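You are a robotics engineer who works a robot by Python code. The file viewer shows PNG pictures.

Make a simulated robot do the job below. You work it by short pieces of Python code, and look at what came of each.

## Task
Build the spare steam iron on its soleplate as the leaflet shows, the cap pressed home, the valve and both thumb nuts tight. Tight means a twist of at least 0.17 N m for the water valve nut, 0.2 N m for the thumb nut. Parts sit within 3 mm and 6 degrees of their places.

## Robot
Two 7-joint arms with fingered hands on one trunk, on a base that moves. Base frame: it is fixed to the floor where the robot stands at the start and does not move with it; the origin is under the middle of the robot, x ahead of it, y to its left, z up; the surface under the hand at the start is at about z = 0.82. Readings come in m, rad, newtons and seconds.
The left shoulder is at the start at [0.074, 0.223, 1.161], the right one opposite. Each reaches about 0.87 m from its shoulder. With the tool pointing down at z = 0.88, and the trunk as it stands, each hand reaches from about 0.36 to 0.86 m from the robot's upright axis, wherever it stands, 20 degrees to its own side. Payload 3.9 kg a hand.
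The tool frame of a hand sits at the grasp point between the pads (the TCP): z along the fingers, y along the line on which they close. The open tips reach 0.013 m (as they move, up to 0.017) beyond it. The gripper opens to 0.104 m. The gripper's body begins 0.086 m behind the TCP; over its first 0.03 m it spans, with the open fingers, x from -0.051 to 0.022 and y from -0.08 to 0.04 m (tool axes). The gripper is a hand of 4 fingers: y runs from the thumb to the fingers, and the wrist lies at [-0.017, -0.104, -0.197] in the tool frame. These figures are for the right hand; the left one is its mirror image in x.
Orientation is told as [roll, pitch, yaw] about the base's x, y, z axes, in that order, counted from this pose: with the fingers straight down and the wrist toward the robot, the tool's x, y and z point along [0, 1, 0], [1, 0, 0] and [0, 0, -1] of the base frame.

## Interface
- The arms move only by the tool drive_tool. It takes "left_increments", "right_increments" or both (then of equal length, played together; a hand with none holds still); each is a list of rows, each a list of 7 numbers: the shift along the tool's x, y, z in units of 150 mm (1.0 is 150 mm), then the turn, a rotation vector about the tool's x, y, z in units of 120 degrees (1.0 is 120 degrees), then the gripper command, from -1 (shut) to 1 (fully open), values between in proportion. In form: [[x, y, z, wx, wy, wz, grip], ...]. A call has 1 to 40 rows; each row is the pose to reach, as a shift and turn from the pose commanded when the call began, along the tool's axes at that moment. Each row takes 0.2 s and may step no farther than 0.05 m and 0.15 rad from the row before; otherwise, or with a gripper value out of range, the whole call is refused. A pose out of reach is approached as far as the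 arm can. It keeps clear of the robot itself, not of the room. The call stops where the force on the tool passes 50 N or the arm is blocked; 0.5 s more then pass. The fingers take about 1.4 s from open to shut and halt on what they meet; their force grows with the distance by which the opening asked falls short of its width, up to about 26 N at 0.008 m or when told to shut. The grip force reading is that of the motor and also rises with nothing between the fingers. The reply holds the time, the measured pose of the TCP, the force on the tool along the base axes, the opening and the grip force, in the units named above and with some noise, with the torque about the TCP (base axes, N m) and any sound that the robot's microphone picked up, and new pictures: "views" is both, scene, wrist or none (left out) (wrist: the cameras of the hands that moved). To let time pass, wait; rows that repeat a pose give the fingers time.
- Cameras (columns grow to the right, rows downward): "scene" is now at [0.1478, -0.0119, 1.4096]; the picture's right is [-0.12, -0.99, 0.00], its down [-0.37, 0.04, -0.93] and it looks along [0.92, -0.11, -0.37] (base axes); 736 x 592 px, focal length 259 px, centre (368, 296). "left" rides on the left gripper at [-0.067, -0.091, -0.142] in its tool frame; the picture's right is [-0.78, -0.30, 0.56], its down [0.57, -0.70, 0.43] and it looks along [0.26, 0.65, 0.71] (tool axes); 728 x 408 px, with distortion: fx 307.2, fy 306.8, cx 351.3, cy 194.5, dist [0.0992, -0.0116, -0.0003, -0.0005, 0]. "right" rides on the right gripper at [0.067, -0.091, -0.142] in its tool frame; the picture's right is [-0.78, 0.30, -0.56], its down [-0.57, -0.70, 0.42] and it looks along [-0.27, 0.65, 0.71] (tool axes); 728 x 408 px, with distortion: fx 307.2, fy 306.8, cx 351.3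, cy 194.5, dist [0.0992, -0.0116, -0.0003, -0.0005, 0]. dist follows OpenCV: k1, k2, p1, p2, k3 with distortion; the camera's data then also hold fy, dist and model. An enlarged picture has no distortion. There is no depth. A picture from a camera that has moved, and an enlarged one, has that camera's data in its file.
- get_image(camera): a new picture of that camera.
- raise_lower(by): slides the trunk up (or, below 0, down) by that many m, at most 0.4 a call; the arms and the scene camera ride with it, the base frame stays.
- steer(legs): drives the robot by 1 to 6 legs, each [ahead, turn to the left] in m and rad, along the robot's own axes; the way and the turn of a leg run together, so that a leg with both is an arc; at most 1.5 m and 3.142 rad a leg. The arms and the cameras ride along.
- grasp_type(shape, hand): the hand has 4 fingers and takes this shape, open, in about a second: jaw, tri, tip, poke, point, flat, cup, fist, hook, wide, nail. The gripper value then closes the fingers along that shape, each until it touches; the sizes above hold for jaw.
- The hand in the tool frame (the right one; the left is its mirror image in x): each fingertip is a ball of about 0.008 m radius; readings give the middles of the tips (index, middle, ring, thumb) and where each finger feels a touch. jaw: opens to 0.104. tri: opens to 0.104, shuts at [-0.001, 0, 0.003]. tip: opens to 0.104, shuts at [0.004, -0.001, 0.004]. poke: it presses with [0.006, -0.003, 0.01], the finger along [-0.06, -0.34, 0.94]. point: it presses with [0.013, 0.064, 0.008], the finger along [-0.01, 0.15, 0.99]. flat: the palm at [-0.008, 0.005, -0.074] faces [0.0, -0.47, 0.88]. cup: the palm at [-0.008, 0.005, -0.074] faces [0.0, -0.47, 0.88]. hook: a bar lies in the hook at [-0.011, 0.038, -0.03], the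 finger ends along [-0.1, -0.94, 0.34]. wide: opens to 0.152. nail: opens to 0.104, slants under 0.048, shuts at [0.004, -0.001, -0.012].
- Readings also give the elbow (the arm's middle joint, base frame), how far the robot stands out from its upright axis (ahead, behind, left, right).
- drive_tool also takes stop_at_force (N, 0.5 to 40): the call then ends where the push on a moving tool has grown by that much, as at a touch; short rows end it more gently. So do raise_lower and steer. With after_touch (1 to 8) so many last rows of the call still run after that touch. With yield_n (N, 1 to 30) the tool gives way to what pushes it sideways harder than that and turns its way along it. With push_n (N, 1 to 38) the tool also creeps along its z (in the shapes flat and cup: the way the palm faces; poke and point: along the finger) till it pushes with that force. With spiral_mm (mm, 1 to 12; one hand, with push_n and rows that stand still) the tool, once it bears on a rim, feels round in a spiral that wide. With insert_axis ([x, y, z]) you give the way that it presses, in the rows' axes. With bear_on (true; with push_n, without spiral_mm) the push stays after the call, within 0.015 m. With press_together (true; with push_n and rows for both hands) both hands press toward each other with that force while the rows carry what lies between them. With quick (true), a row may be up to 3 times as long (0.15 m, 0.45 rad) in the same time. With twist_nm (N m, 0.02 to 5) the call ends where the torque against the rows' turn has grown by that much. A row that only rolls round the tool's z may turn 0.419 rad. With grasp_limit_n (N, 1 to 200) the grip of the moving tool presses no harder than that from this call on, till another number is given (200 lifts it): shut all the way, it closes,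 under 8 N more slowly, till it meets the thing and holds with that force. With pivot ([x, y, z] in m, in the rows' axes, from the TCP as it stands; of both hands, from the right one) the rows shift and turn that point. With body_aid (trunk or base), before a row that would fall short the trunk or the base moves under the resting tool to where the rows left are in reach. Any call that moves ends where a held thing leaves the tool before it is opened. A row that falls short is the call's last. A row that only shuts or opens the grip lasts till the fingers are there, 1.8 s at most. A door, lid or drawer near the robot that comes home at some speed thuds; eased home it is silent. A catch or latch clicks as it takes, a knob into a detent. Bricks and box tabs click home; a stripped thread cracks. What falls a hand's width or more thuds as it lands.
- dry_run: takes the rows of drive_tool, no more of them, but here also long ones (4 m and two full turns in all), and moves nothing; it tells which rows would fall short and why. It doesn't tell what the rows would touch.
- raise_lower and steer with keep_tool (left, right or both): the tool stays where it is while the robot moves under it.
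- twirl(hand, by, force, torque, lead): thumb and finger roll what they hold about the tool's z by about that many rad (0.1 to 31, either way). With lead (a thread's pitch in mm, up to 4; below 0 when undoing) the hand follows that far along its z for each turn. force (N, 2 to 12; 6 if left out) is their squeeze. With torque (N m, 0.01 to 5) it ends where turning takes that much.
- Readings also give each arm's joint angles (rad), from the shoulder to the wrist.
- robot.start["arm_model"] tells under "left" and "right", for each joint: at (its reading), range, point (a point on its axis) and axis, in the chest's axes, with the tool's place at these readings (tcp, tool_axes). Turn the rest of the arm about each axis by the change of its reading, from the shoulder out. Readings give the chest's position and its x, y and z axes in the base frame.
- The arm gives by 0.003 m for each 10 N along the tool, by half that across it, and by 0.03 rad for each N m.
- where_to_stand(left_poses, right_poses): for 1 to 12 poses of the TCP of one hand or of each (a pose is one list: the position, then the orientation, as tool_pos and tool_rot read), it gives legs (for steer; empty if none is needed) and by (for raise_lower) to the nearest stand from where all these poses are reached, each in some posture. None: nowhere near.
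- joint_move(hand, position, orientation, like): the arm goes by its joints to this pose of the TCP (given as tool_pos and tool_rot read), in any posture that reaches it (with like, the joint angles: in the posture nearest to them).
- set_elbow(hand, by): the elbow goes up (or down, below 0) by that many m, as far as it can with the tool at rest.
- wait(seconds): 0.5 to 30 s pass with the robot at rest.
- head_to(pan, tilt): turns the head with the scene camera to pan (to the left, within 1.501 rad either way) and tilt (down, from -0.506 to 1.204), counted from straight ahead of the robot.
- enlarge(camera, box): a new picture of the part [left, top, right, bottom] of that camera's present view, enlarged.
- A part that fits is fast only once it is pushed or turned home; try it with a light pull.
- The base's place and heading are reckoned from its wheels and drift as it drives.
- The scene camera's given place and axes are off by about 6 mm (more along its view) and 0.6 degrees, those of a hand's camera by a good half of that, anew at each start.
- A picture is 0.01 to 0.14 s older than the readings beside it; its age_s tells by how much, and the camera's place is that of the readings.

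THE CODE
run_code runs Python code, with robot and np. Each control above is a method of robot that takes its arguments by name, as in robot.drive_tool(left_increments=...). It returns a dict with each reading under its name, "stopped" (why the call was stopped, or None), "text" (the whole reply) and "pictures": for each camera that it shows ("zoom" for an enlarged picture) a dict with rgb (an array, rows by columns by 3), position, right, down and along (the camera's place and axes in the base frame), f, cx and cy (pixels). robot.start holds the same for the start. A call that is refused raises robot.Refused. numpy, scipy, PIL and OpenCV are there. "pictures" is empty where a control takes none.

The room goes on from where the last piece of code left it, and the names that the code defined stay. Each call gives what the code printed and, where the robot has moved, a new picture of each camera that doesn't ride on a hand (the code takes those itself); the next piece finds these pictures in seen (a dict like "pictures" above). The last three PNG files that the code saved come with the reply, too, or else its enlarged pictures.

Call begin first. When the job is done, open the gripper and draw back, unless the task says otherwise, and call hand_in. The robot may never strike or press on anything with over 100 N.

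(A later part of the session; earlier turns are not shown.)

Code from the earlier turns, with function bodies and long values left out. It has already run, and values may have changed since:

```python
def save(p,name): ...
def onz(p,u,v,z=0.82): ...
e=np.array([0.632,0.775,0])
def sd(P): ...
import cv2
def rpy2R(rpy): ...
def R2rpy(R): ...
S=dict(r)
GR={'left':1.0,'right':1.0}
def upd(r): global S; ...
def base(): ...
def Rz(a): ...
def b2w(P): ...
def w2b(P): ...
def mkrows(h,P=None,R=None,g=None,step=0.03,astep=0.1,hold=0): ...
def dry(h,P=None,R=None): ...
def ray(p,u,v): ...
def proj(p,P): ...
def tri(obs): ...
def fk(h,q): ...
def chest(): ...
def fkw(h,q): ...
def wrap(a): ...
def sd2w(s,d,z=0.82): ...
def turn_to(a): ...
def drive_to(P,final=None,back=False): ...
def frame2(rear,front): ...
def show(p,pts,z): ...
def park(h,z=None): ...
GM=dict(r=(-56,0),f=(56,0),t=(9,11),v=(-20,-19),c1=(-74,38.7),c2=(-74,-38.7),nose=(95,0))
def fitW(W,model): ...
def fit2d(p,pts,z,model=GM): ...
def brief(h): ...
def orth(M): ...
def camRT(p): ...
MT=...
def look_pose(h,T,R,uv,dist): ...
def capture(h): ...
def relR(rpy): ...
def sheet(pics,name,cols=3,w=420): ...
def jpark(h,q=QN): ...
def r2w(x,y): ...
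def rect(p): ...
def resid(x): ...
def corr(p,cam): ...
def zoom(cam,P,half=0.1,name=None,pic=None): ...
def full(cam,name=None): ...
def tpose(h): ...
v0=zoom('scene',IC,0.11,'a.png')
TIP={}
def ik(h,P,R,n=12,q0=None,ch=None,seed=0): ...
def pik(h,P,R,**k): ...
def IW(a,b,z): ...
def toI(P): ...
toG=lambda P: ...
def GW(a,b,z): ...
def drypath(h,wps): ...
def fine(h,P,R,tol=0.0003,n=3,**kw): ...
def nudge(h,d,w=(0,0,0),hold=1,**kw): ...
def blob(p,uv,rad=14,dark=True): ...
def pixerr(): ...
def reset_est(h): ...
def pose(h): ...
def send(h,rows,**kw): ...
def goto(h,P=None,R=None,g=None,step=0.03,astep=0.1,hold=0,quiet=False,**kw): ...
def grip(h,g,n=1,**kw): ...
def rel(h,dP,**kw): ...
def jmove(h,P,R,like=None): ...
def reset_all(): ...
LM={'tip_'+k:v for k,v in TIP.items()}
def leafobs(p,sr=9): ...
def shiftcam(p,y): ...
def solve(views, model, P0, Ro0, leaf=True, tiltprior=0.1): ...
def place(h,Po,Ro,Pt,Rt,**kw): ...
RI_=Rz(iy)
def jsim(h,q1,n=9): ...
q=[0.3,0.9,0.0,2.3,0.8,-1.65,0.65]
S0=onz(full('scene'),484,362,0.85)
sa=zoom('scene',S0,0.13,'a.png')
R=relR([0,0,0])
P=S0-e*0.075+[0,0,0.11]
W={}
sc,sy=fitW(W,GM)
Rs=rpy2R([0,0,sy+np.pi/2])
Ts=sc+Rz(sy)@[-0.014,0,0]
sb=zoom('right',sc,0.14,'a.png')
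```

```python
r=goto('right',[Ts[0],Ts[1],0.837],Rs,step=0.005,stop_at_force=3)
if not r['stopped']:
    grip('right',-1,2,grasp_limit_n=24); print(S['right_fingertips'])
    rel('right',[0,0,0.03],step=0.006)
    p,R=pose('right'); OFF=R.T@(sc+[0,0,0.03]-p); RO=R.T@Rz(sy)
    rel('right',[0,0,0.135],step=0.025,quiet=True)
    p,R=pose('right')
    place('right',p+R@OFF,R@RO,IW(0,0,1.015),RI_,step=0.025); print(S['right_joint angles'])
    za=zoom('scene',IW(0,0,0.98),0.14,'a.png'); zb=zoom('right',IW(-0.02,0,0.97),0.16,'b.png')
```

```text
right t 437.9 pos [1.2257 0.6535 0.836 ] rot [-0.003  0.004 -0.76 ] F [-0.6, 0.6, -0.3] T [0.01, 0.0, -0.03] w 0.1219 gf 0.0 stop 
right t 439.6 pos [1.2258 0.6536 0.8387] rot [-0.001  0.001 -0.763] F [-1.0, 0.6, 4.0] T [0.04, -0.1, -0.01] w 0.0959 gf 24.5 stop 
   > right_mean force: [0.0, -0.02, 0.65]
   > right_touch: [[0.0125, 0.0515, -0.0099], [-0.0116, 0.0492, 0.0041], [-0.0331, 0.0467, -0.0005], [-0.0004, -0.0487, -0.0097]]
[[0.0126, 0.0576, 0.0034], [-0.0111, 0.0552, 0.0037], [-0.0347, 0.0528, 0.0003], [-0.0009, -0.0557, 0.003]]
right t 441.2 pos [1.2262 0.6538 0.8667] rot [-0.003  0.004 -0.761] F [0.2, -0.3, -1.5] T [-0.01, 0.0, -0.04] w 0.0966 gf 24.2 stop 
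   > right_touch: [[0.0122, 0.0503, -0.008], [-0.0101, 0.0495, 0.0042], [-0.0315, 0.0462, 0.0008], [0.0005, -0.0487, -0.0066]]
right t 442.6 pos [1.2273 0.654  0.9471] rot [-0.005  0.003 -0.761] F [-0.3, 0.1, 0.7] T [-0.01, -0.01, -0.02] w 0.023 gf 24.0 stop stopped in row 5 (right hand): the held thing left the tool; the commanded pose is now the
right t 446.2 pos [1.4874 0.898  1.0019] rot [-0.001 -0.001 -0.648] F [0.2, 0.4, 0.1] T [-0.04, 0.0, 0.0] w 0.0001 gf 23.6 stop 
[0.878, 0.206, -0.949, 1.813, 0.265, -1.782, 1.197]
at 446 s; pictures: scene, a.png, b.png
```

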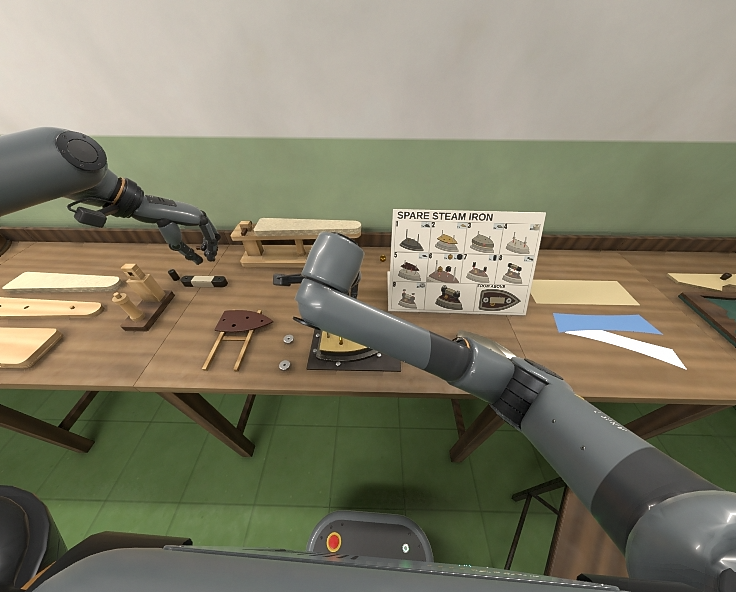

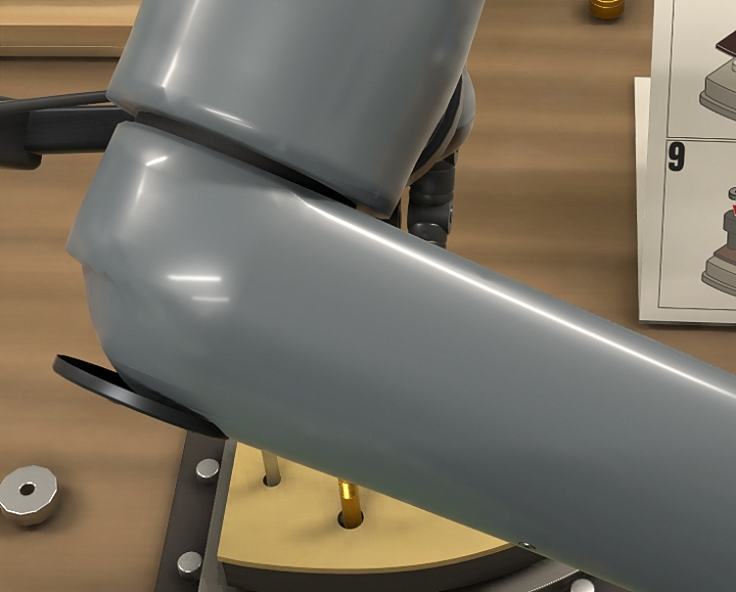

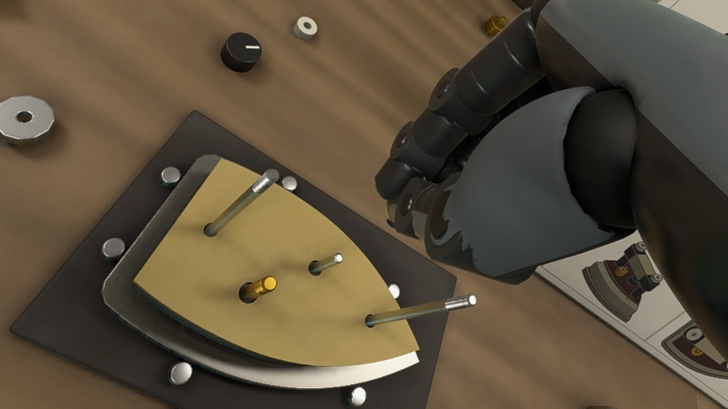

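```python
goto('right',sd2w(1.15,0.06,1.0),relR([0,0,0]),g=0.6)
za=zoom('scene',sd2w(1.28,0.06,0.84),0.16,'a.png'); zb=zoom('right',sd2w(1.28,0.06,0.84),0.16,'b.png')
```

```text
right t 450.2 pos [1.1491 0.5446 0.9981] rot [ 0.003 -0.004 -0.69 ] F [-0.4, -1.6, 0.0] T [-0.03, -0.03, 0.03] w 0.1211 gf 0.1 stop
at 450 s; pictures: scene, a.png, b.png
```

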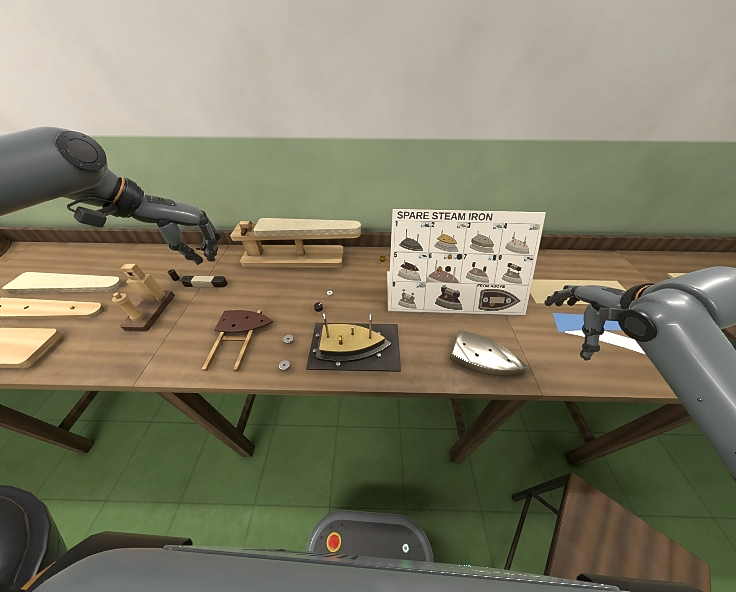

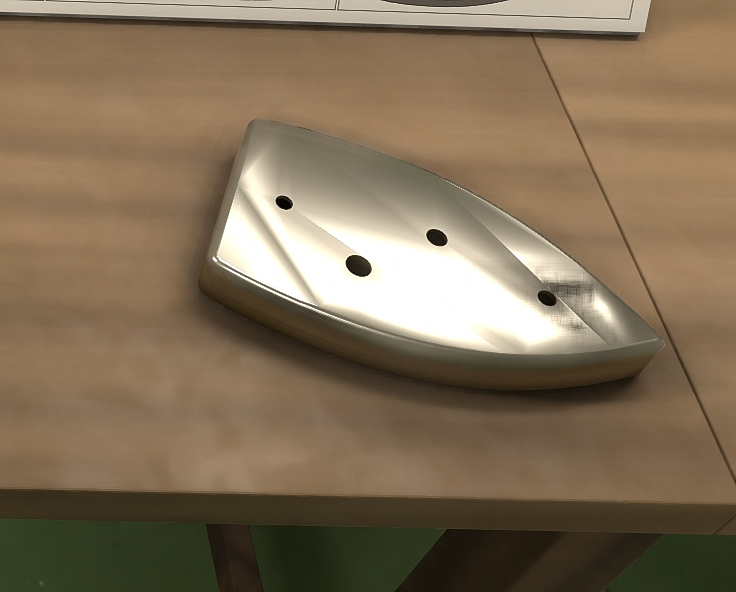

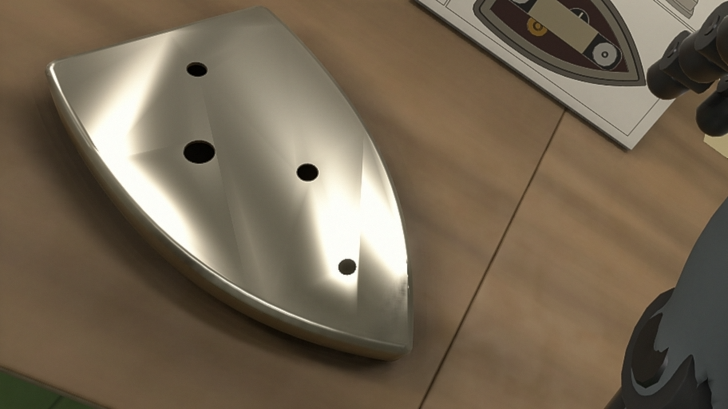

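```python
W={}
for k,a,b in [('r',(284,202.5),(197,69)),('t',(437,237),(307.5,172)),('v',(358.5,265.5),(199.5,151.5)),('f',(547,298),(347,266.5))]:
    W[k],res=tri([(za,*a),(zb,*b)])
sc,sy=fitW(W,GM); print(sc,sd(sc))
Rs=rpy2R([0,0,sy+np.pi/2]); Ts=sc+Rz(sy)@[-0.014,0,0]
goto('right',[Ts[0],Ts[1],0.88],Rs,g=0.6,step=0.02,quiet=True)
r=goto('right',[Ts[0],Ts[1],0.836],Rs,step=0.005,stop_at_force=3)
def touch(h): return [l for l in S['text'].split('\n') if l.startswith(h+'_touch')]
if not r['stopped']:
    grip('right',-1,2,grasp_limit_n=11); print(S['right_fingertips'])
    rel('right',[0,0,0.008],step=0.004)
    z0=zoom('right',sc+Rz(sy)@[-0.03,0,0.008],0.1,'a.png')
    for i in range(3):
        upd(robot.wait(seconds=3)); print(touch('right'),S['right_finger_force'],S['right_mean force'])
    z1=zoom('right',sc+Rz(sy)@[-0.03,0,0.008],0.1,'b.png')
```

```text
c [1.2429 0.616 ] yaw -2.6439 scale 1.0021 res mm [0.1 0.  0.3 0.2]
[1.24291515 0.61599055 0.84748109] [1.263 0.088 0.847]
right t 454.7 pos [1.2563 0.6217 0.8376] rot [-0.003  0.003 -1.073] F [-0.3, -0.5, -0.1] T [-0.02, -0.01, -0.01] w 0.1211 gf 0.0 stop 
right t 456.9 pos [1.2551 0.6221 0.838 ] rot [-0.001  0.002 -1.078] F [1.3, -1.8, 4.9] T [0.23, 0.08, -0.06] w 0.1007 gf 10.8 stop 
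   > right_mean force: [0.12, -0.1, 0.71]
   > right_touch: [[0.0126, 0.0482, -0.0087], [-0.0102, 0.0469, 0.0042], [-0.0319, 0.0446, 0.0008], [0.0012, -0.0522, -0.0092]]
[[0.0116, 0.0586, 0.0032], [-0.011, 0.0523, 0.0041], [-0.0338, 0.0503, 0.0013], [0.0003, -0.062, 0.001]]
right t 458.0 pos [1.2545 0.6219 0.844 ] rot [ 0.003  0.    -1.076] F [-0.4, -0.4, -0.9] T [0.11, -0.05, 0.01] w 0.0984 gf 11.3 stop 
   > right_touch: [[0.0114, 0.047, -0.0059], [-0.0099, 0.0472, 0.0047], [-0.0333, 0.0439, 0.0014], [0.0004, -0.0523, -0.0048]]
['right_touch: [[0.0119, 0.0468, -0.0053], [-0.0096, 0.0452, 0.0049], [-0.0334, 0.043, 0.0004], [0.0008, -0.0526, -0.0047]]'] 11.3 [-0.13, 0.02, -0.96]
['right_touch: [[0.0118, 0.0457, -0.0046], [-0.0089, 0.0445, 0.0041], [-0.0336, 0.0423, 0.0], [0.0004, -0.0534, -0.0052]]'] 11.1 [0.22, -0.03, -1.49]
['right_touch: [[0.0117, 0.0474, -0.0035], [-0.0097, 0.0464, 0.0041], [-0.0321, 0.0424, 0.0005], [0.0007, -0.0535, -0.0043]]'] 11.1 [0.23, -0.49, 0.59]
at 467 s; pictures: scene, a.png, b.png
```

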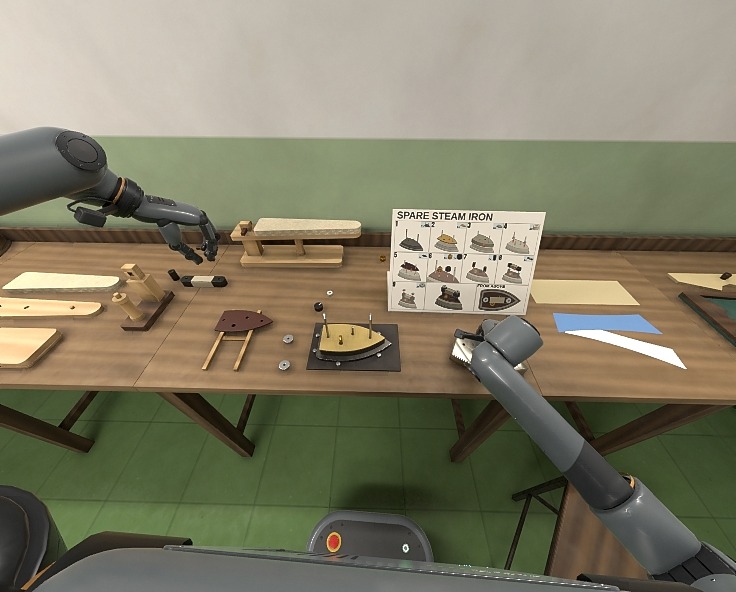

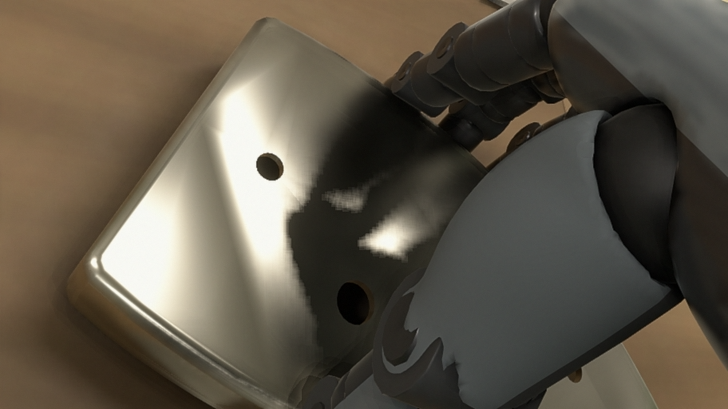

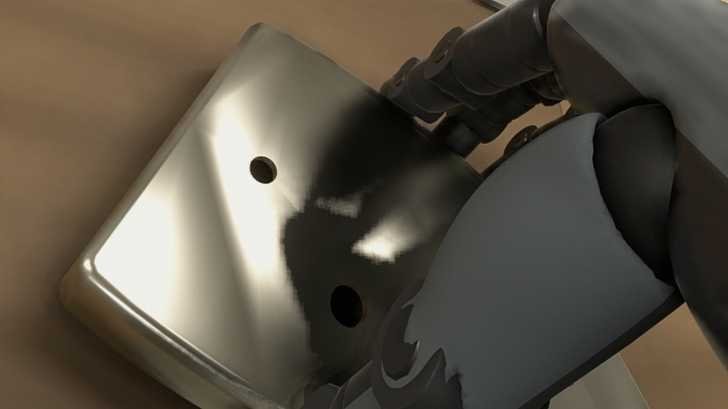

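```python
goto('right',[Ts[0],Ts[1],0.838],Rs,step=0.003,stop_at_force=3,quiet=True)
grip('right',0.6,2)
def shellpose():
    z=zoom('right',sc+Rz(sy)@[-0.02,0,0],0.12)
    uv={k:blob(z,proj(z,sc+Rz(sy)@np.r_[GM[k],0]/1000),26) for k in 'rv'}
    return z,uv
rel('right',[0,0,0.05],quiet=True)
za=zoom('right',sc,0.14,'a.png')
```

```text
right t 468.0 pos [1.2556 0.6225 0.8437] rot [ 0.004 -0.006 -1.077] F [-0.1, -0.1, 1.3] T [-0.03, -0.11, 0.01] w 0.0919 gf 11.1 stop stopped in row 3 (right hand): the force on the tool changed by as much as was asked; the 
   > right_touch: [[0.012, 0.0462, -0.0041], [-0.0106, 0.0449, 0.004], [-0.0326, 0.0418, 0.0013], [0.001, -0.0522, -0.0038]]
right t 469.9 pos [1.256  0.6226 0.8437] rot [ 0.004 -0.004 -1.077] F [0.1, 0.1, 0.0] T [0.02, 0.02, 0.04] w 0.122 gf 0.1 stop 
   > right_mean force: [-0.02, -0.11, 0.14]
at 471 s; pictures: scene, a.png
```

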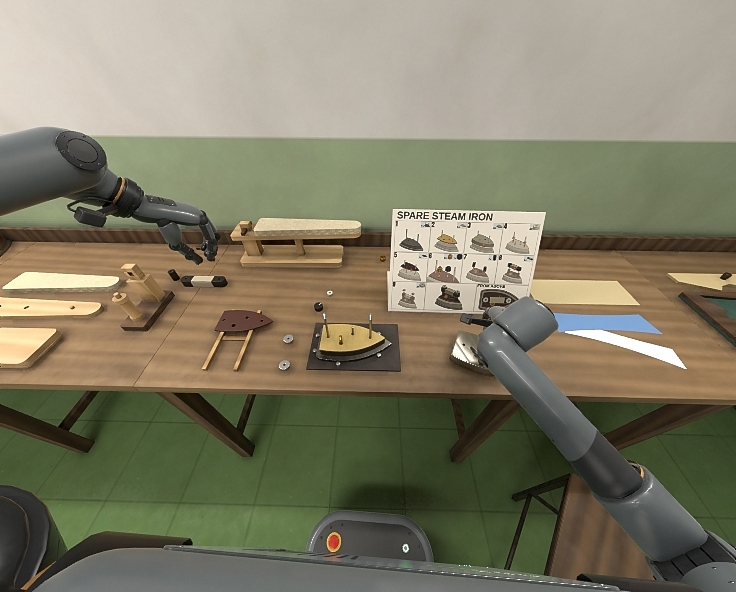

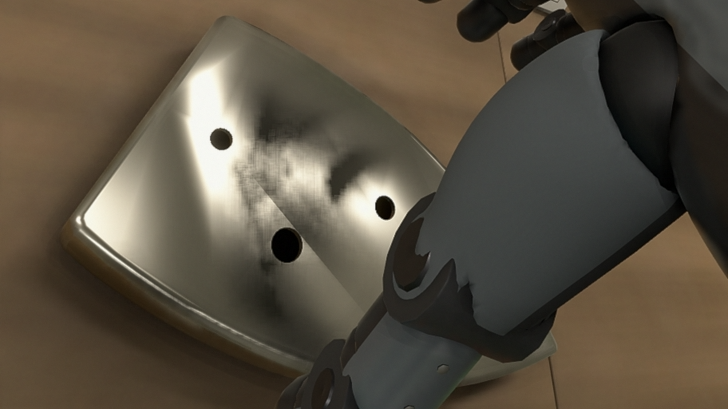

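```python
sc,sy=fit2d(za,dict(r=(221,138.5),t=(385,207.5),v=(287,244.5)),0.849)
def grab_shell(aT,off,F,zT=0.835,pitch=0.0):
    Rs=rpy2R([0,pitch,sy+np.pi/2]); Ts=sc+Rz(sy)@[aT,-off,0]
    goto('right',[Ts[0],Ts[1],0.87],Rs,g=0.66,step=0.02,quiet=True)
    r=goto('right',[Ts[0],Ts[1],zT],Rs,step=0.005,stop_at_force=3,quiet=True)
    grip('right',-1,2,grasp_limit_n=F); print(S['right_fingertips'])
    rel('right',[0,0,0.012],step=0.003)
    z0=zoom('right',sc+Rz(sy)@[-0.03,0,0.01],0.1,'a.png')
    for i in range(3):
        upd(robot.wait(seconds=2)); print(touch('right'),S['right_finger_force'],S['right_mean force'])
    z1=zoom('right',sc+Rz(sy)@[-0.03,0,0.01],0.1,'b.png')
    return z0,z1
z0,z1=grab_shell(-0.021,0.005,19)
```

```text
c [1.2416 0.6211] yaw -2.6531 scale 0.9969 res mm [0.2 0.2 0.1]
right t 475.5 pos [1.2573 0.6357 0.8351] rot [ 0.001  0.004 -1.077] F [0.5, 0.2, 3.9] T [0.05, -0.03, 0.03] w 0.0994 gf 18.6 stop 
   > right_mean force: [-0.07, 0.17, 0.84]
   > right_touch: [[0.0142, 0.0539, -0.0125], [-0.0107, 0.0544, 0.0035], [-0.0343, 0.0513, 0.0009], [0.001, -0.0446, -0.0123]]
[[0.0128, 0.0621, -0.0005], [-0.0114, 0.0586, 0.0035], [-0.0351, 0.0567, 0.0009], [-0.0009, -0.0529, 0.0024]]
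right t 477.0 pos [1.2579 0.6366 0.8464] rot [ 0.     0.005 -1.077] F [0.7, 0.4, -1.7] T [0.0, -0.03, 0.0] w 0.0983 gf 19.1 stop 
   > right_touch: [[0.0124, 0.0546, -0.0099], [-0.011, 0.0534, 0.004], [-0.0343, 0.0493, 0.0011], [0.0022, -0.0457, -0.011]]
['right_touch: [[0.0118, 0.0531, -0.0101], [-0.0114, 0.0521, 0.0043], [-0.0345, 0.0501, 0.0013], [0.0025, -0.0467, -0.01]]'] 18.9 [-0.15, 0.07, -1.64]
['right_touch: [[0.012, 0.0542, -0.0108], [-0.0113, 0.0531, 0.0042], [-0.0342, 0.0496, 0.001], [0.0022, -0.0459, -0.0108]]'] 19.0 [-0.03, 0.14, -1.76]
['right_touch: [[0.0121, 0.0539, -0.0094], [-0.012, 0.0539, 0.0044], [-0.0337, 0.0504, 0.001], [0.0022, -0.0452, -0.0112]]'] 19.2 [0.08, -0.12, -1.69]
at 483 s; pictures: scene, a.png, b.png
```

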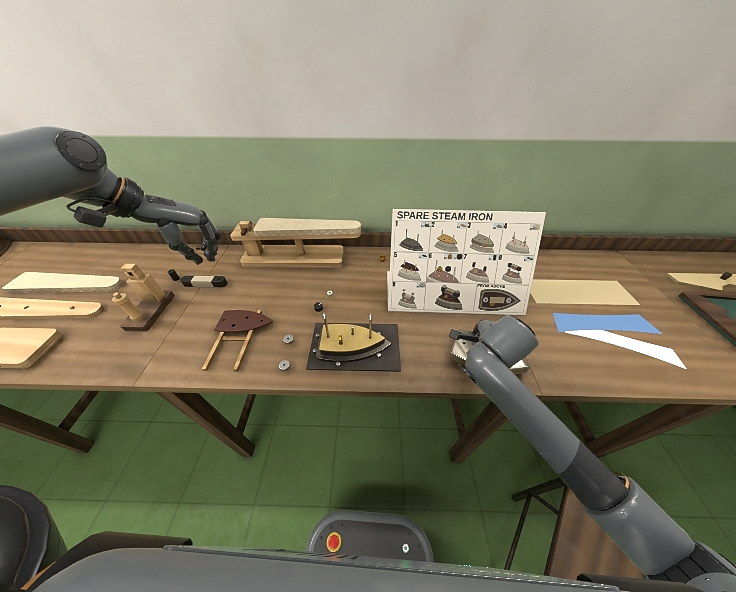

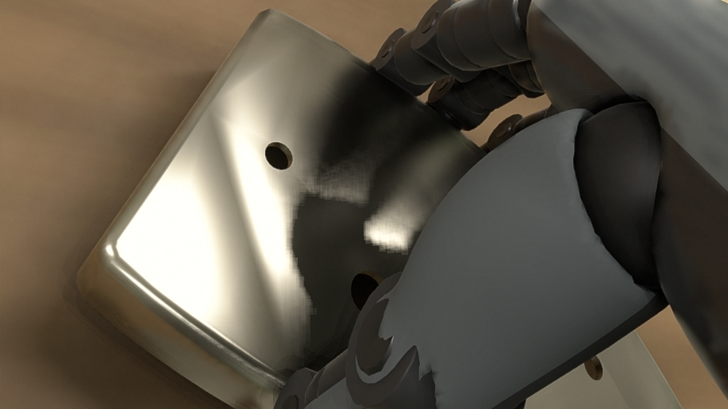

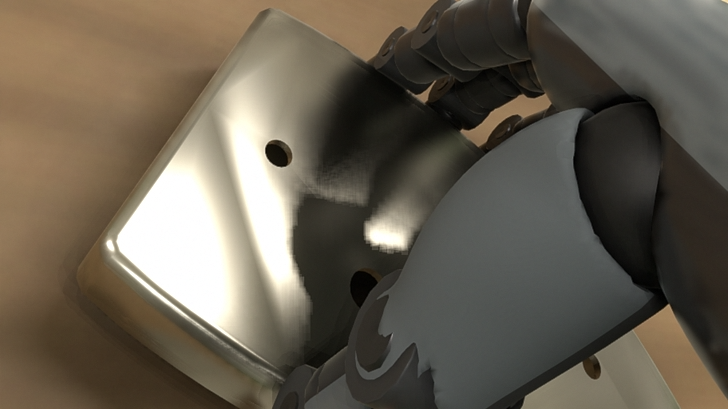

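```python
Tv=IW(0,0,0.965)
R=relR([0,-0.5,-1.4]); P=look_pose('left',Tv,R,(530,190),0.34); print(sd(P),sd(P+R@MT['left'][1]))
r=goto('left',P,R,step=0.04,astep=0.13,quiet=True)
vref=zoom('left',IW(0,0,0.95),0.15,'c.png')
p,R=pose('right'); OFF=R.T@(np.array([sc[0],sc[1],0.849+0.009])-p); RO=R.T@Rz(sy)
def ok(r): 
    if r['stopped']: raise RuntimeError('stopped')
ok(goto('right',sd2w(1.33,0.09,0.90),Rz(0.2)@R,step=0.012))
ok(goto('right',sd2w(1.42,0.10,1.0),Rz(0.4)@R,step=0.015))
p,R=pose('right')
ok(place('right',p+R@OFF,R@RO,IW(0,0,1.006),RI_,step=0.02))
va=zoom('left',IW(0,0,0.975),0.15,'a.png'); vb=zoom('right',IW(-0.02,0,0.98),0.16,'b.png')
```

```text
[1.763 0.205 1.082] [1.898 0.115 1.163]
right t 486.6 pos [1.2871 0.6662 0.8972] rot [-0.006  0.002 -0.881] F [-0.8, -0.1, -1.2] T [0.01, 0.0, -0.03] w 0.0982 gf 18.8 stop 
   > right_touch: [[0.0124, 0.054, -0.0093], [-0.0109, 0.0525, 0.0041], [-0.0332, 0.05, -0.0006], [0.0022, -0.0455, -0.0105]]
right t 489.1 pos [1.352  0.73   1.0014] rot [ 0.     0.005 -0.68 ] F [-0.6, 1.1, -1.2] T [0.0, -0.02, -0.02] w 0.0983 gf 18.9 stop 
   > right_touch: [[0.0124, 0.054, -0.0085], [-0.0111, 0.0526, 0.0034], [-0.0329, 0.0498, 0.0014], [0.0013, -0.0465, -0.011]]
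right t 492.0 pos [1.4889 0.9055 0.9944] rot [ 0.004  0.003 -0.642] F [-0.2, -0.2, -1.2] T [0.01, -0.03, -0.01] w 0.0985 gf 19.0 stop 
   > right_touch: [[0.0122, 0.0537, -0.0078], [-0.0112, 0.0531, 0.0036], [-0.0327, 0.05, 0.0012], [0.0022, -0.0458, -0.0111]]
at 492 s; pictures: scene, c.png, a.png, b.png
```

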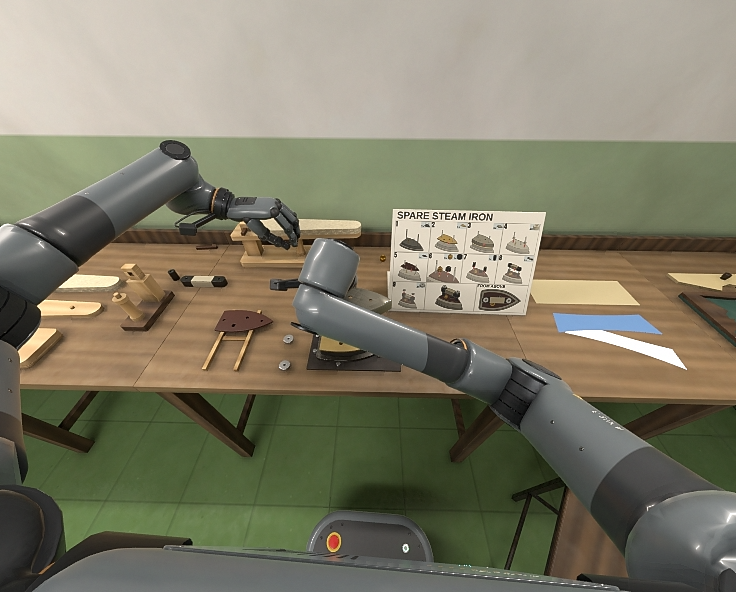

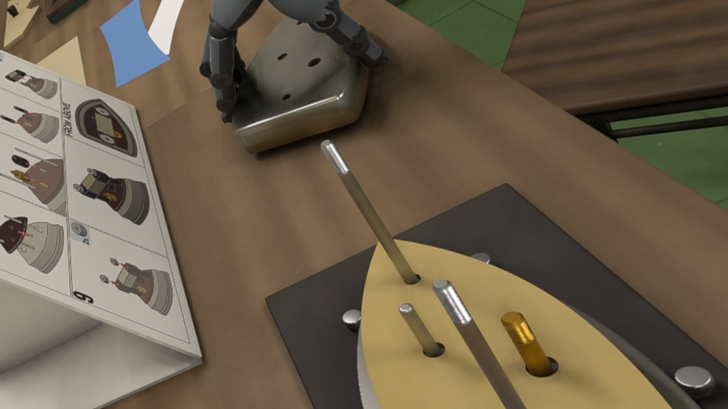

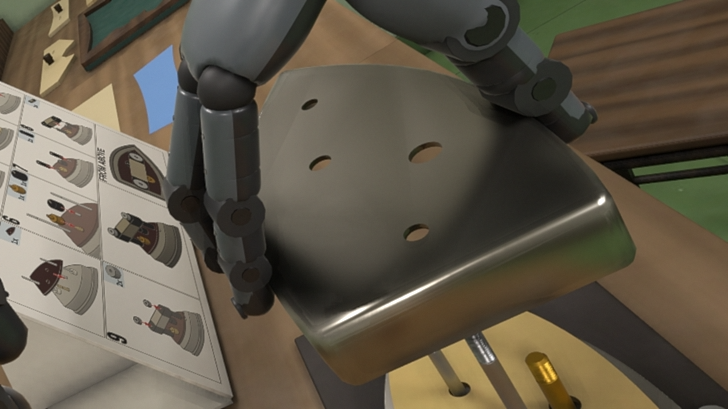

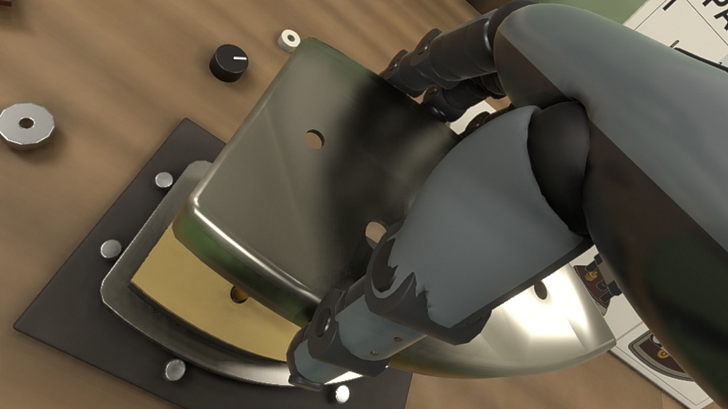

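```python
def xfer(pa,pb,uv):
    o,d=ray(pa,*uv); return tuple(proj(pb,pb['position']+d*0.3))
print(np.array(va['position'])-vref['position'],xfer(vref,va,(265,298)),xfer(vref,va,(512,318)))
lm={k:xfer(vref,va,uv) for k,uv in dict(tip_f=(326,144),tip_r=(440.5,285),tip_t=(405,308),tip_v=(512,318),pinN=(694,378),matFF=(265,298),matFN=(506,183)).items()}
Po,Ro=solve([(va,lm,dict(f=(309.5,104),t=(320.5,163),v=(425.5,152.5),r=(416,232.5))),
             (vb,dict(pinRF=(164,179),pinRN=(110,248),pinN=(174,371),pinFN=(342,395),matRF=(185,117),matRN=(13,326)),dict(r=(315,139.5),f=(542,290)))],GM,IW(0,0,1.006),RI_)
```

```text
[ 0.00029561  0.00009473 -0.00069636] (np.float64(295.1900948811922), np.float64(340.1029098420091)) (np.float64(536.7395348774734), np.float64(360.3392091374885))
  v0 tip_f [-0.7 -0.6]  v0 tip_r [ 0.9 -1. ]  v0 tip_t [0.1 0.6]  v0 tip_v [-1.4  0.2]  v0 pinN [-0.1 -0.8]  v0 matFF [-0.9  0. ]  v0 matFN [0.9 0.7]  v0 f [0.2 0.3]  v0 t [-0.6 -0. ]  v0 v [-0.4  0.1]  v0 r [1.1 0.1]  leaf 70 [0.6 0.4]
     cam [ 1.1 -0.5  2.1 -2.  -0.7  0.2]
  v1 pinRF [-1.2  2.1]  v1 pinRN [-0.8  2.4]  v1 pinN [ 0.6 -1.5]  v1 pinFN [-0.3 -0.4]  v1 matRF [-0.1 -0.3]  v1 matRN [ 0.6 -0.3]  v1 r [ 0.3 -0.4]  v1 f [0.2 0.5]  leaf 5 [0.1 0.1]
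     cam [-0.5  0.8  1.5 -0.7 -0.5 -0.1]
pos in iron frame mm [  -1.18   -2.14 1006.9 ] rot mrad (a,b,z) [-23.1 -51.1 -10.3] sig [10.48 14.91  3.52  0.38  0.46  0.44]
at 492 s; pictures: none, as the robot has not moved
```

```python
ok(place('right',Po,Ro,IW(0,0,0.966),RI_,step=0.01,stop_at_force=2))
va=zoom('left',IW(0,0,0.955),0.13,'a.png'); vb=zoom('right',IW(-0.02,0,0.955),0.16,'b.png')
```

```text
right t 494.1 pos [1.4933 0.9036 0.9548] rot [ 0.054 -0.023 -0.63 ] F [0.3, 0.8, -1.9] T [0.04, -0.03, 0.01] w 0.0985 gf 18.9 stop 
   > right_touch: [[0.0124, 0.0543, -0.0082], [-0.0107, 0.0544, 0.0043], [-0.0329, 0.05, 0.0015], [0.0012, -0.0456, -0.011]]
at 494 s; pictures: scene, a.png, b.png
```

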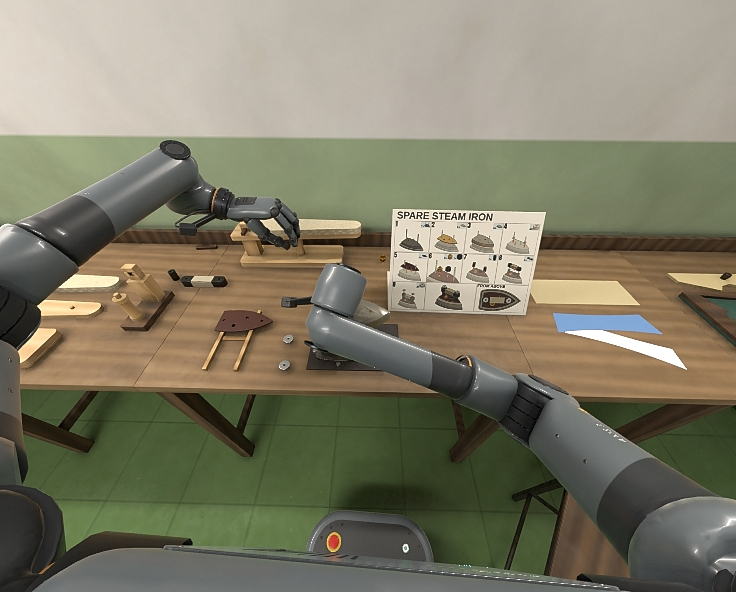

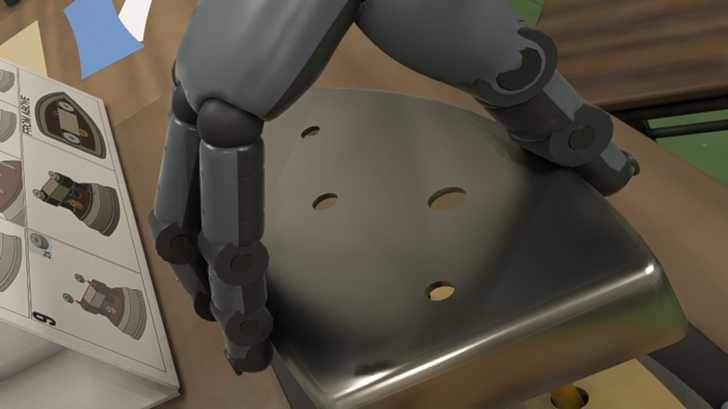

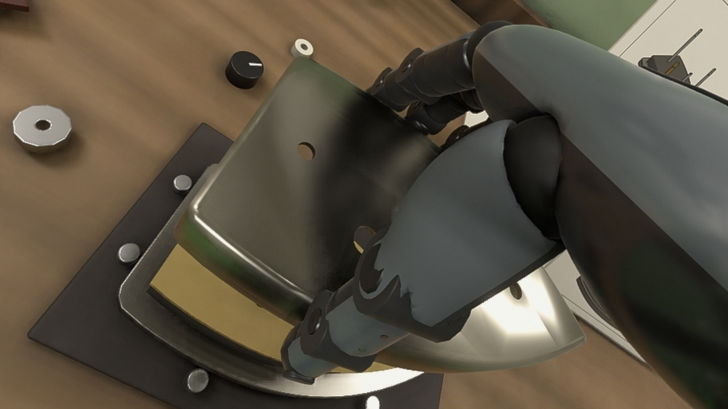

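```python
def xfer(pa,pb,uv): return (pb['cx']+pb['f']*(uv[0]-pa['cx'])/pa['f'],pb['cy']+pb['f']*(uv[1]-pa['cy'])/pa['f'])
cR=solve.cams[1]
LM['pinRF']=tri([(cR,164,179),(v0,104,345)])[0]; LM['pinRN']=tri([(cR,110,248),(v0,81,481)])[0]; print(toI(LM['pinRF']),toI(LM['pinRN']))
print(xfer(vref,va,(202,358)),xfer(vref,va,(543,366)))
lm={k:xfer(vref,va,uv) for k,uv in dict(tip_f=(326,144),tip_r=(440.5,285),tip_t=(405,308),tip_v=(512,318),pinN=(694,378),matFF=(265,298),matFN=(506,183)).items()}
Po,Ro=solve([(va,lm,dict(f=(310.5,132),t=(325.5,201.5),v=(447,198.5),r=(440,290.5))),
             (vb,dict(pinRF=(182,182),pinRN=(128,252.5),pinN=(197.5,380),matRF=(203,122),matRN=(27,335)),dict(r=(306.5,150.5),f=(516,290)))],GM,IW(0,0,0.966),RI_)
```

```text
[-0.09304756  0.02672581  0.83089276] [-0.09335971 -0.02389561  0.83133839]
(179.61979764834567, 390.979792179382) (570.2265791632485, 400.1435876401422)
  v0 tip_f [-0.1 -1. ]  v0 tip_r [ 1.2 -0.8]  v0 tip_t [0.3 0.4]  v0 tip_v [-1.5  0.4]  v0 pinN [-0.3 -0.4]  v0 matFF [-0.7 -0.8]  v0 matFN [2.  0.5]  v0 f [0.2 0.5]  v0 t [-0.6  0.2]  v0 v [-0.3  0.1]  v0 r [ 0.4 -0.2]  leaf 33 [0.  0.8]
     cam [ 1.1 -1.4  1.4 -2.1 -0.3  0.5]
  v1 pinRF [-0.1  0.3]  v1 pinRN [ 0.1 -0.2]  v1 pinN [0.  0.3]  v1 matRF [-0.9 -0.6]  v1 matRN [ 0.7 -0.2]  v1 r [-0.5 -0.4]  v1 f [0.8 1.1]  leaf 4 [-0.4  0. ]
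     cam [ 0.8  0.3  0.3 -0.6  0.6  0.3]
pos in iron frame mm [ -0.89   0.84 966.38] rot mrad (a,b,z) [-0.9  7.2  2.3] sig [ 9.55 13.74  3.19  0.3   0.37  0.41]
at 494 s; pictures: none, as the robot has not moved
```

```python
ok(place('right',Po,Ro,IW(0,0,0.9645),RI_,step=0.005,quiet=True))
r=rel('right',[0,0,-0.016],step=0.002,stop_at_force=1.5)
va=zoom('left',IW(0,0,0.945),0.13,'a.png'); vb=zoom('right',IW(-0.02,0,0.945),0.16,'b.png')
```

```text
right t 495.9 pos [1.4902 0.9018 0.9502] rot [ 0.046 -0.02  -0.631] F [0.2, -0.7, -0.9] T [0.02, -0.01, 0.01] w 0.0985 gf 18.9 stop stopped in row 3 (right hand): the force on the tool changed by as much as was asked; the 
   > right_touch: [[0.012, 0.0531, -0.0082], [-0.0111, 0.0529, 0.0037], [-0.0326, 0.0498, 0.0007], [0.0025, -0.0458, -0.0113]]
at 496 s; pictures: scene, a.png, b.png
```

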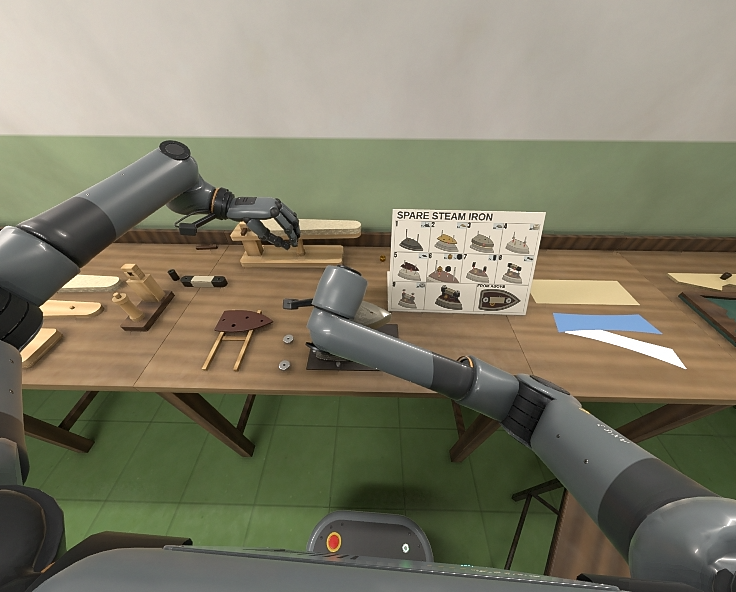

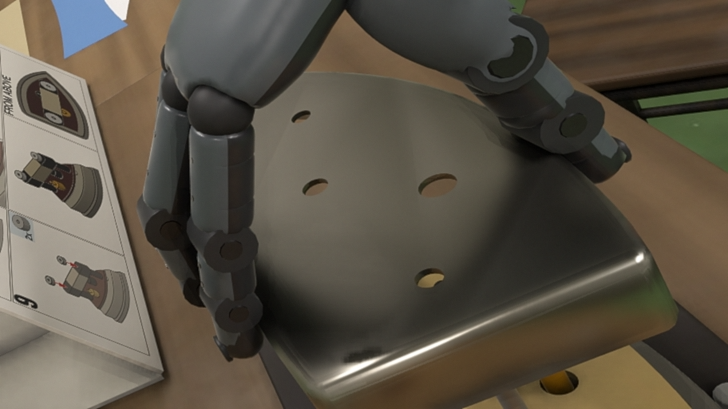

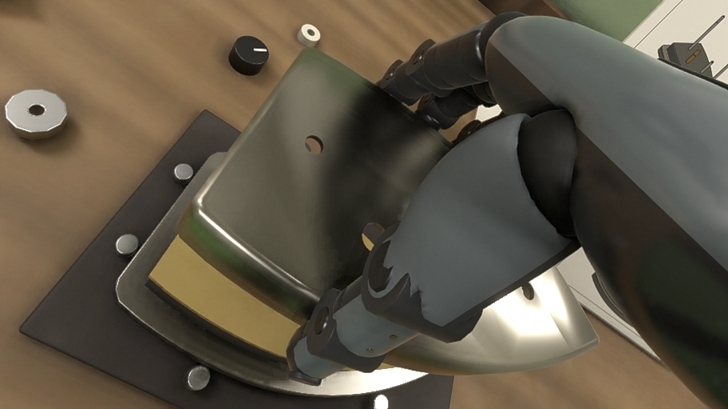

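```python
def overlay(p,rings,scale=1):
    im=np.ascontiguousarray(np.asarray(p['rgb']).astype(np.uint8))
    for C,rad,col in rings:
        t=np.linspace(0,2*np.pi,24,endpoint=False); X=np.array(C)+rad*np.c_[np.cos(t),np.sin(t),0*t]
        for u,v in proj(p,X): cv2.circle(im,(int(round(u)),int(round(v))),1,col,-1)
    q=dict(p); q['rgb']=im; return q
lm={k:xfer(vref,va,uv) for k,uv in dict(tip_f=(326,144),tip_r=(440.5,285),tip_t=(405,308),tip_v=(512,318),pinN=(694,378),matFF=(265,298),matFN=(506,183)).items()}
Po,Ro=solve([(va,lm,dict(f=(301.5,117),t=(315.5,186.5),v=(437.5,185),r=(430,277.5))),
             (vb,dict(pinRF=(183.5,170.5),pinRN=(126,243.5),pinN=(198,377),matRF=(205,109),matRN=(19,330)),dict(r=(314,144.5),f=(528.5,290)))],GM,IW(0,0,0.962),RI_)
pics=[zoom('left',TIP['r'],0.012),zoom('left',TIP['f'],0.012),zoom('right',TIP['r'],0.012),zoom('right',TIP['f'],0.012)]
sheet(pics,'a.png',cols=2,w=600)
```

```text
v0 tip_f [-0.  -0.9]  v0 tip_r [ 1.2 -0.8]  v0 tip_t [0.3 0.5]  v0 tip_v [-1.6  0.5]  v0 pinN [-0.3 -0.5]  v0 matFF [-0.6 -0.8]  v0 matFN [2.  0.6]  v0 f [-0.3  0. ]  v0 t [-0.4  0.5]  v0 v [-0.1  0.2]  v0 r [ 0.4 -0.3]  leaf 28 [0.1 0.8]
     cam [ 1.1 -1.4  1.4 -2.1 -0.2  0.6]
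  v1 pinRF [-0.7  0.8]  v1 pinRN [0.  0.1]  v1 pinN [0.3 0.3]  v1 matRF [-0.8 -0.5]  v1 matRN [ 0.8 -1. ]  v1 r [-0.2 -0.5]  v1 f [0.2 1.2]  leaf 3 [-0.2 -0.2]
     cam [-0.6 -0.   0.6 -0.2  0.  -0.5]
pos in iron frame mm [  1.6    0.31 961.97] rot mrad (a,b,z) [ 3.2  9.  -3.8] sig [ 9.68 13.75  3.14  0.29  0.36  0.41]
at 496 s; pictures: a.png
```

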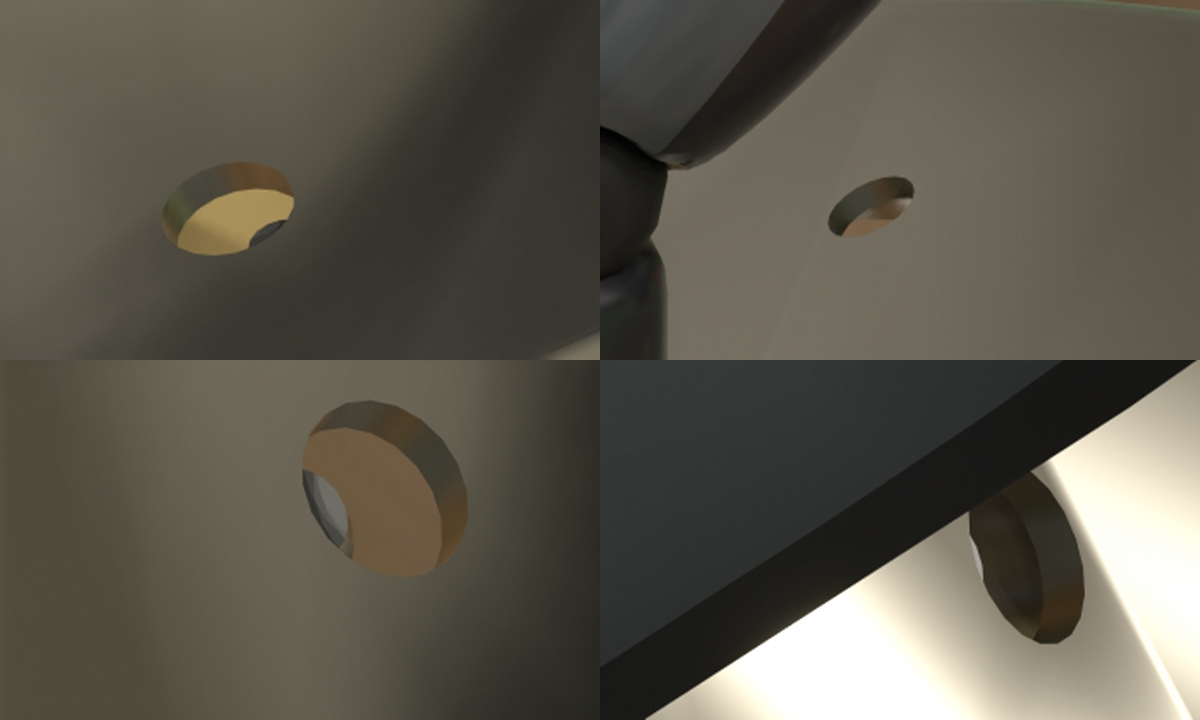

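```python
ok(place('right',Po,Ro,IW(0.0002,0,0.9635),RI_,step=0.005,quiet=True))
r=rel('right',[0,0,-0.016],step=0.002,stop_at_force=3)
va=zoom('left',IW(0,0,0.945),0.13,'a.png'); vb=zoom('right',IW(-0.02,0,0.945),0.16,'b.png')
```

```text
right t 498.9 pos [1.4903 0.9032 0.9345] rot [ 0.033 -0.017 -0.631] F [-0.4, 0.1, -1.6] T [0.04, -0.02, -0.01] w 0.0984 gf 18.8 stop 
   > right_touch: [[0.0116, 0.0535, -0.0087], [-0.0111, 0.0526, 0.0038], [-0.0329, 0.0508, 0.0016], [0.0016, -0.0455, -0.0111]]
at 499 s; pictures: scene, a.png, b.png
```

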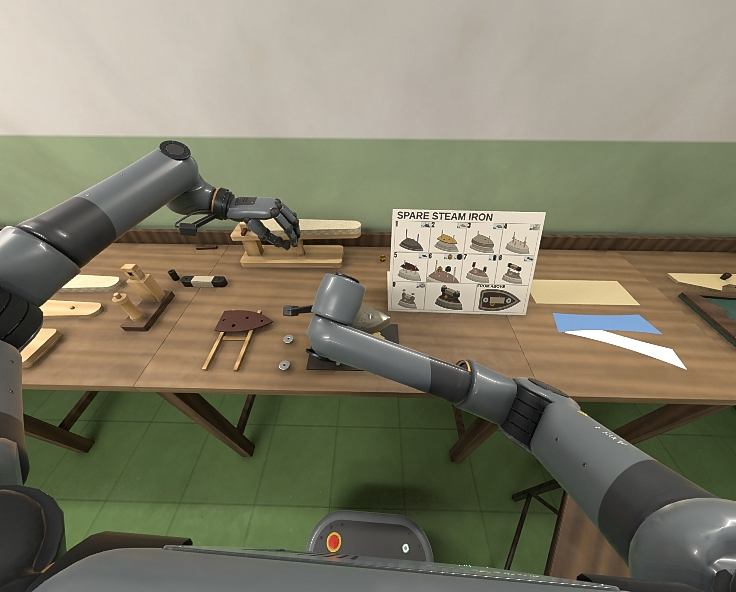

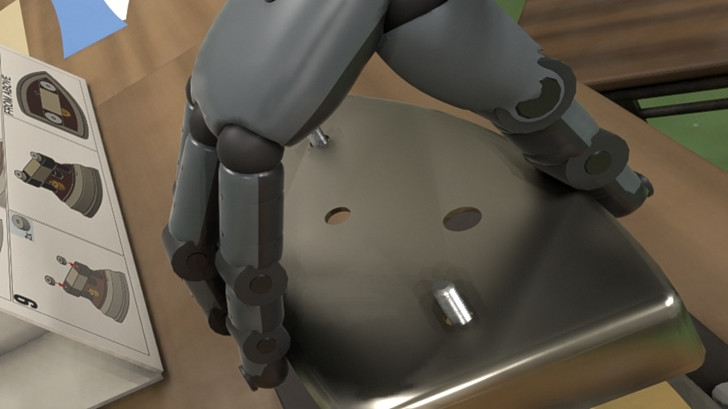

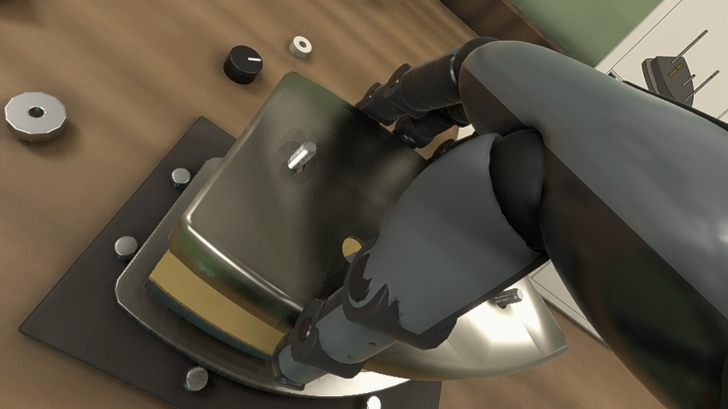

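```python
r=rel('right',[0,0,-0.048],step=0.004,stop_at_force=3)
va=zoom('left',IW(0,0,0.92),0.15,'a.png'); vb=zoom('right',IW(-0.02,0,0.90),0.16,'b.png')
```

```text
right t 502.0 pos [1.492  0.9041 0.8875] rot [ 0.034 -0.02  -0.629] F [-0.8, 0.5, -2.0] T [0.03, 0.0, 0.05] w 0.0999 gf 18.7 stop 
   > right_touch: [[0.0121, 0.0539, -0.0082], [-0.0115, 0.0521, 0.0041], [-0.0336, 0.0499, 0.0006], [0.0021, -0.0458, -0.0102]]
at 502 s; pictures: scene, a.png, b.png
```

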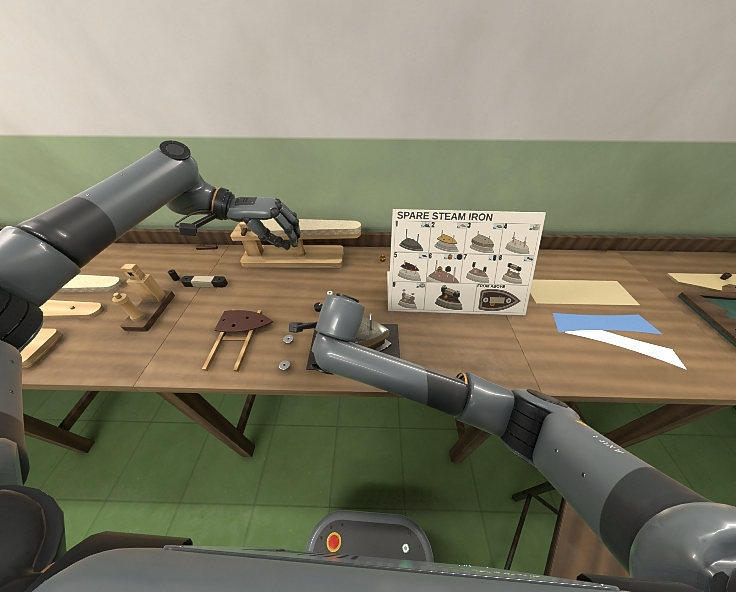

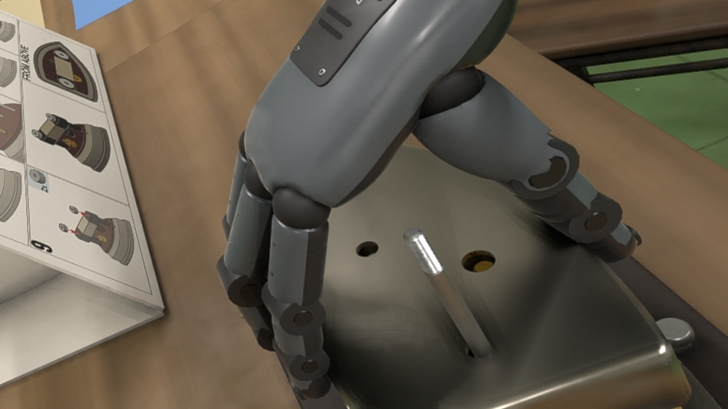

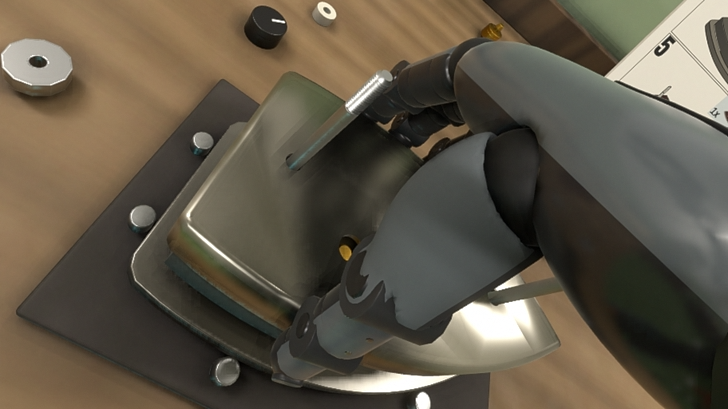

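```python
r=rel('right',[0,0,-0.04],step=0.003,stop_at_force=5)
va=zoom('left',IW(0,0,0.89),0.15,'a.png'); vb=zoom('right',IW(-0.02,0,0.87),0.16,'b.png')
```

```text
right t 505.3 pos [1.4918 0.9035 0.8554] rot [ 0.034 -0.017 -0.629] F [-0.1, 0.6, 1.0] T [0.05, -0.05, 0.02] w 0.0994 gf 18.7 stop stopped in row 14 (right hand): the force on the tool changed by as much as was asked; the
   > right_touch: [[0.0116, 0.0535, -0.0081], [-0.0115, 0.0536, 0.0033], [-0.0332, 0.05, 0.0006], [0.0006, -0.0463, -0.0107]]
at 505 s; pictures: scene, a.png, b.png
```

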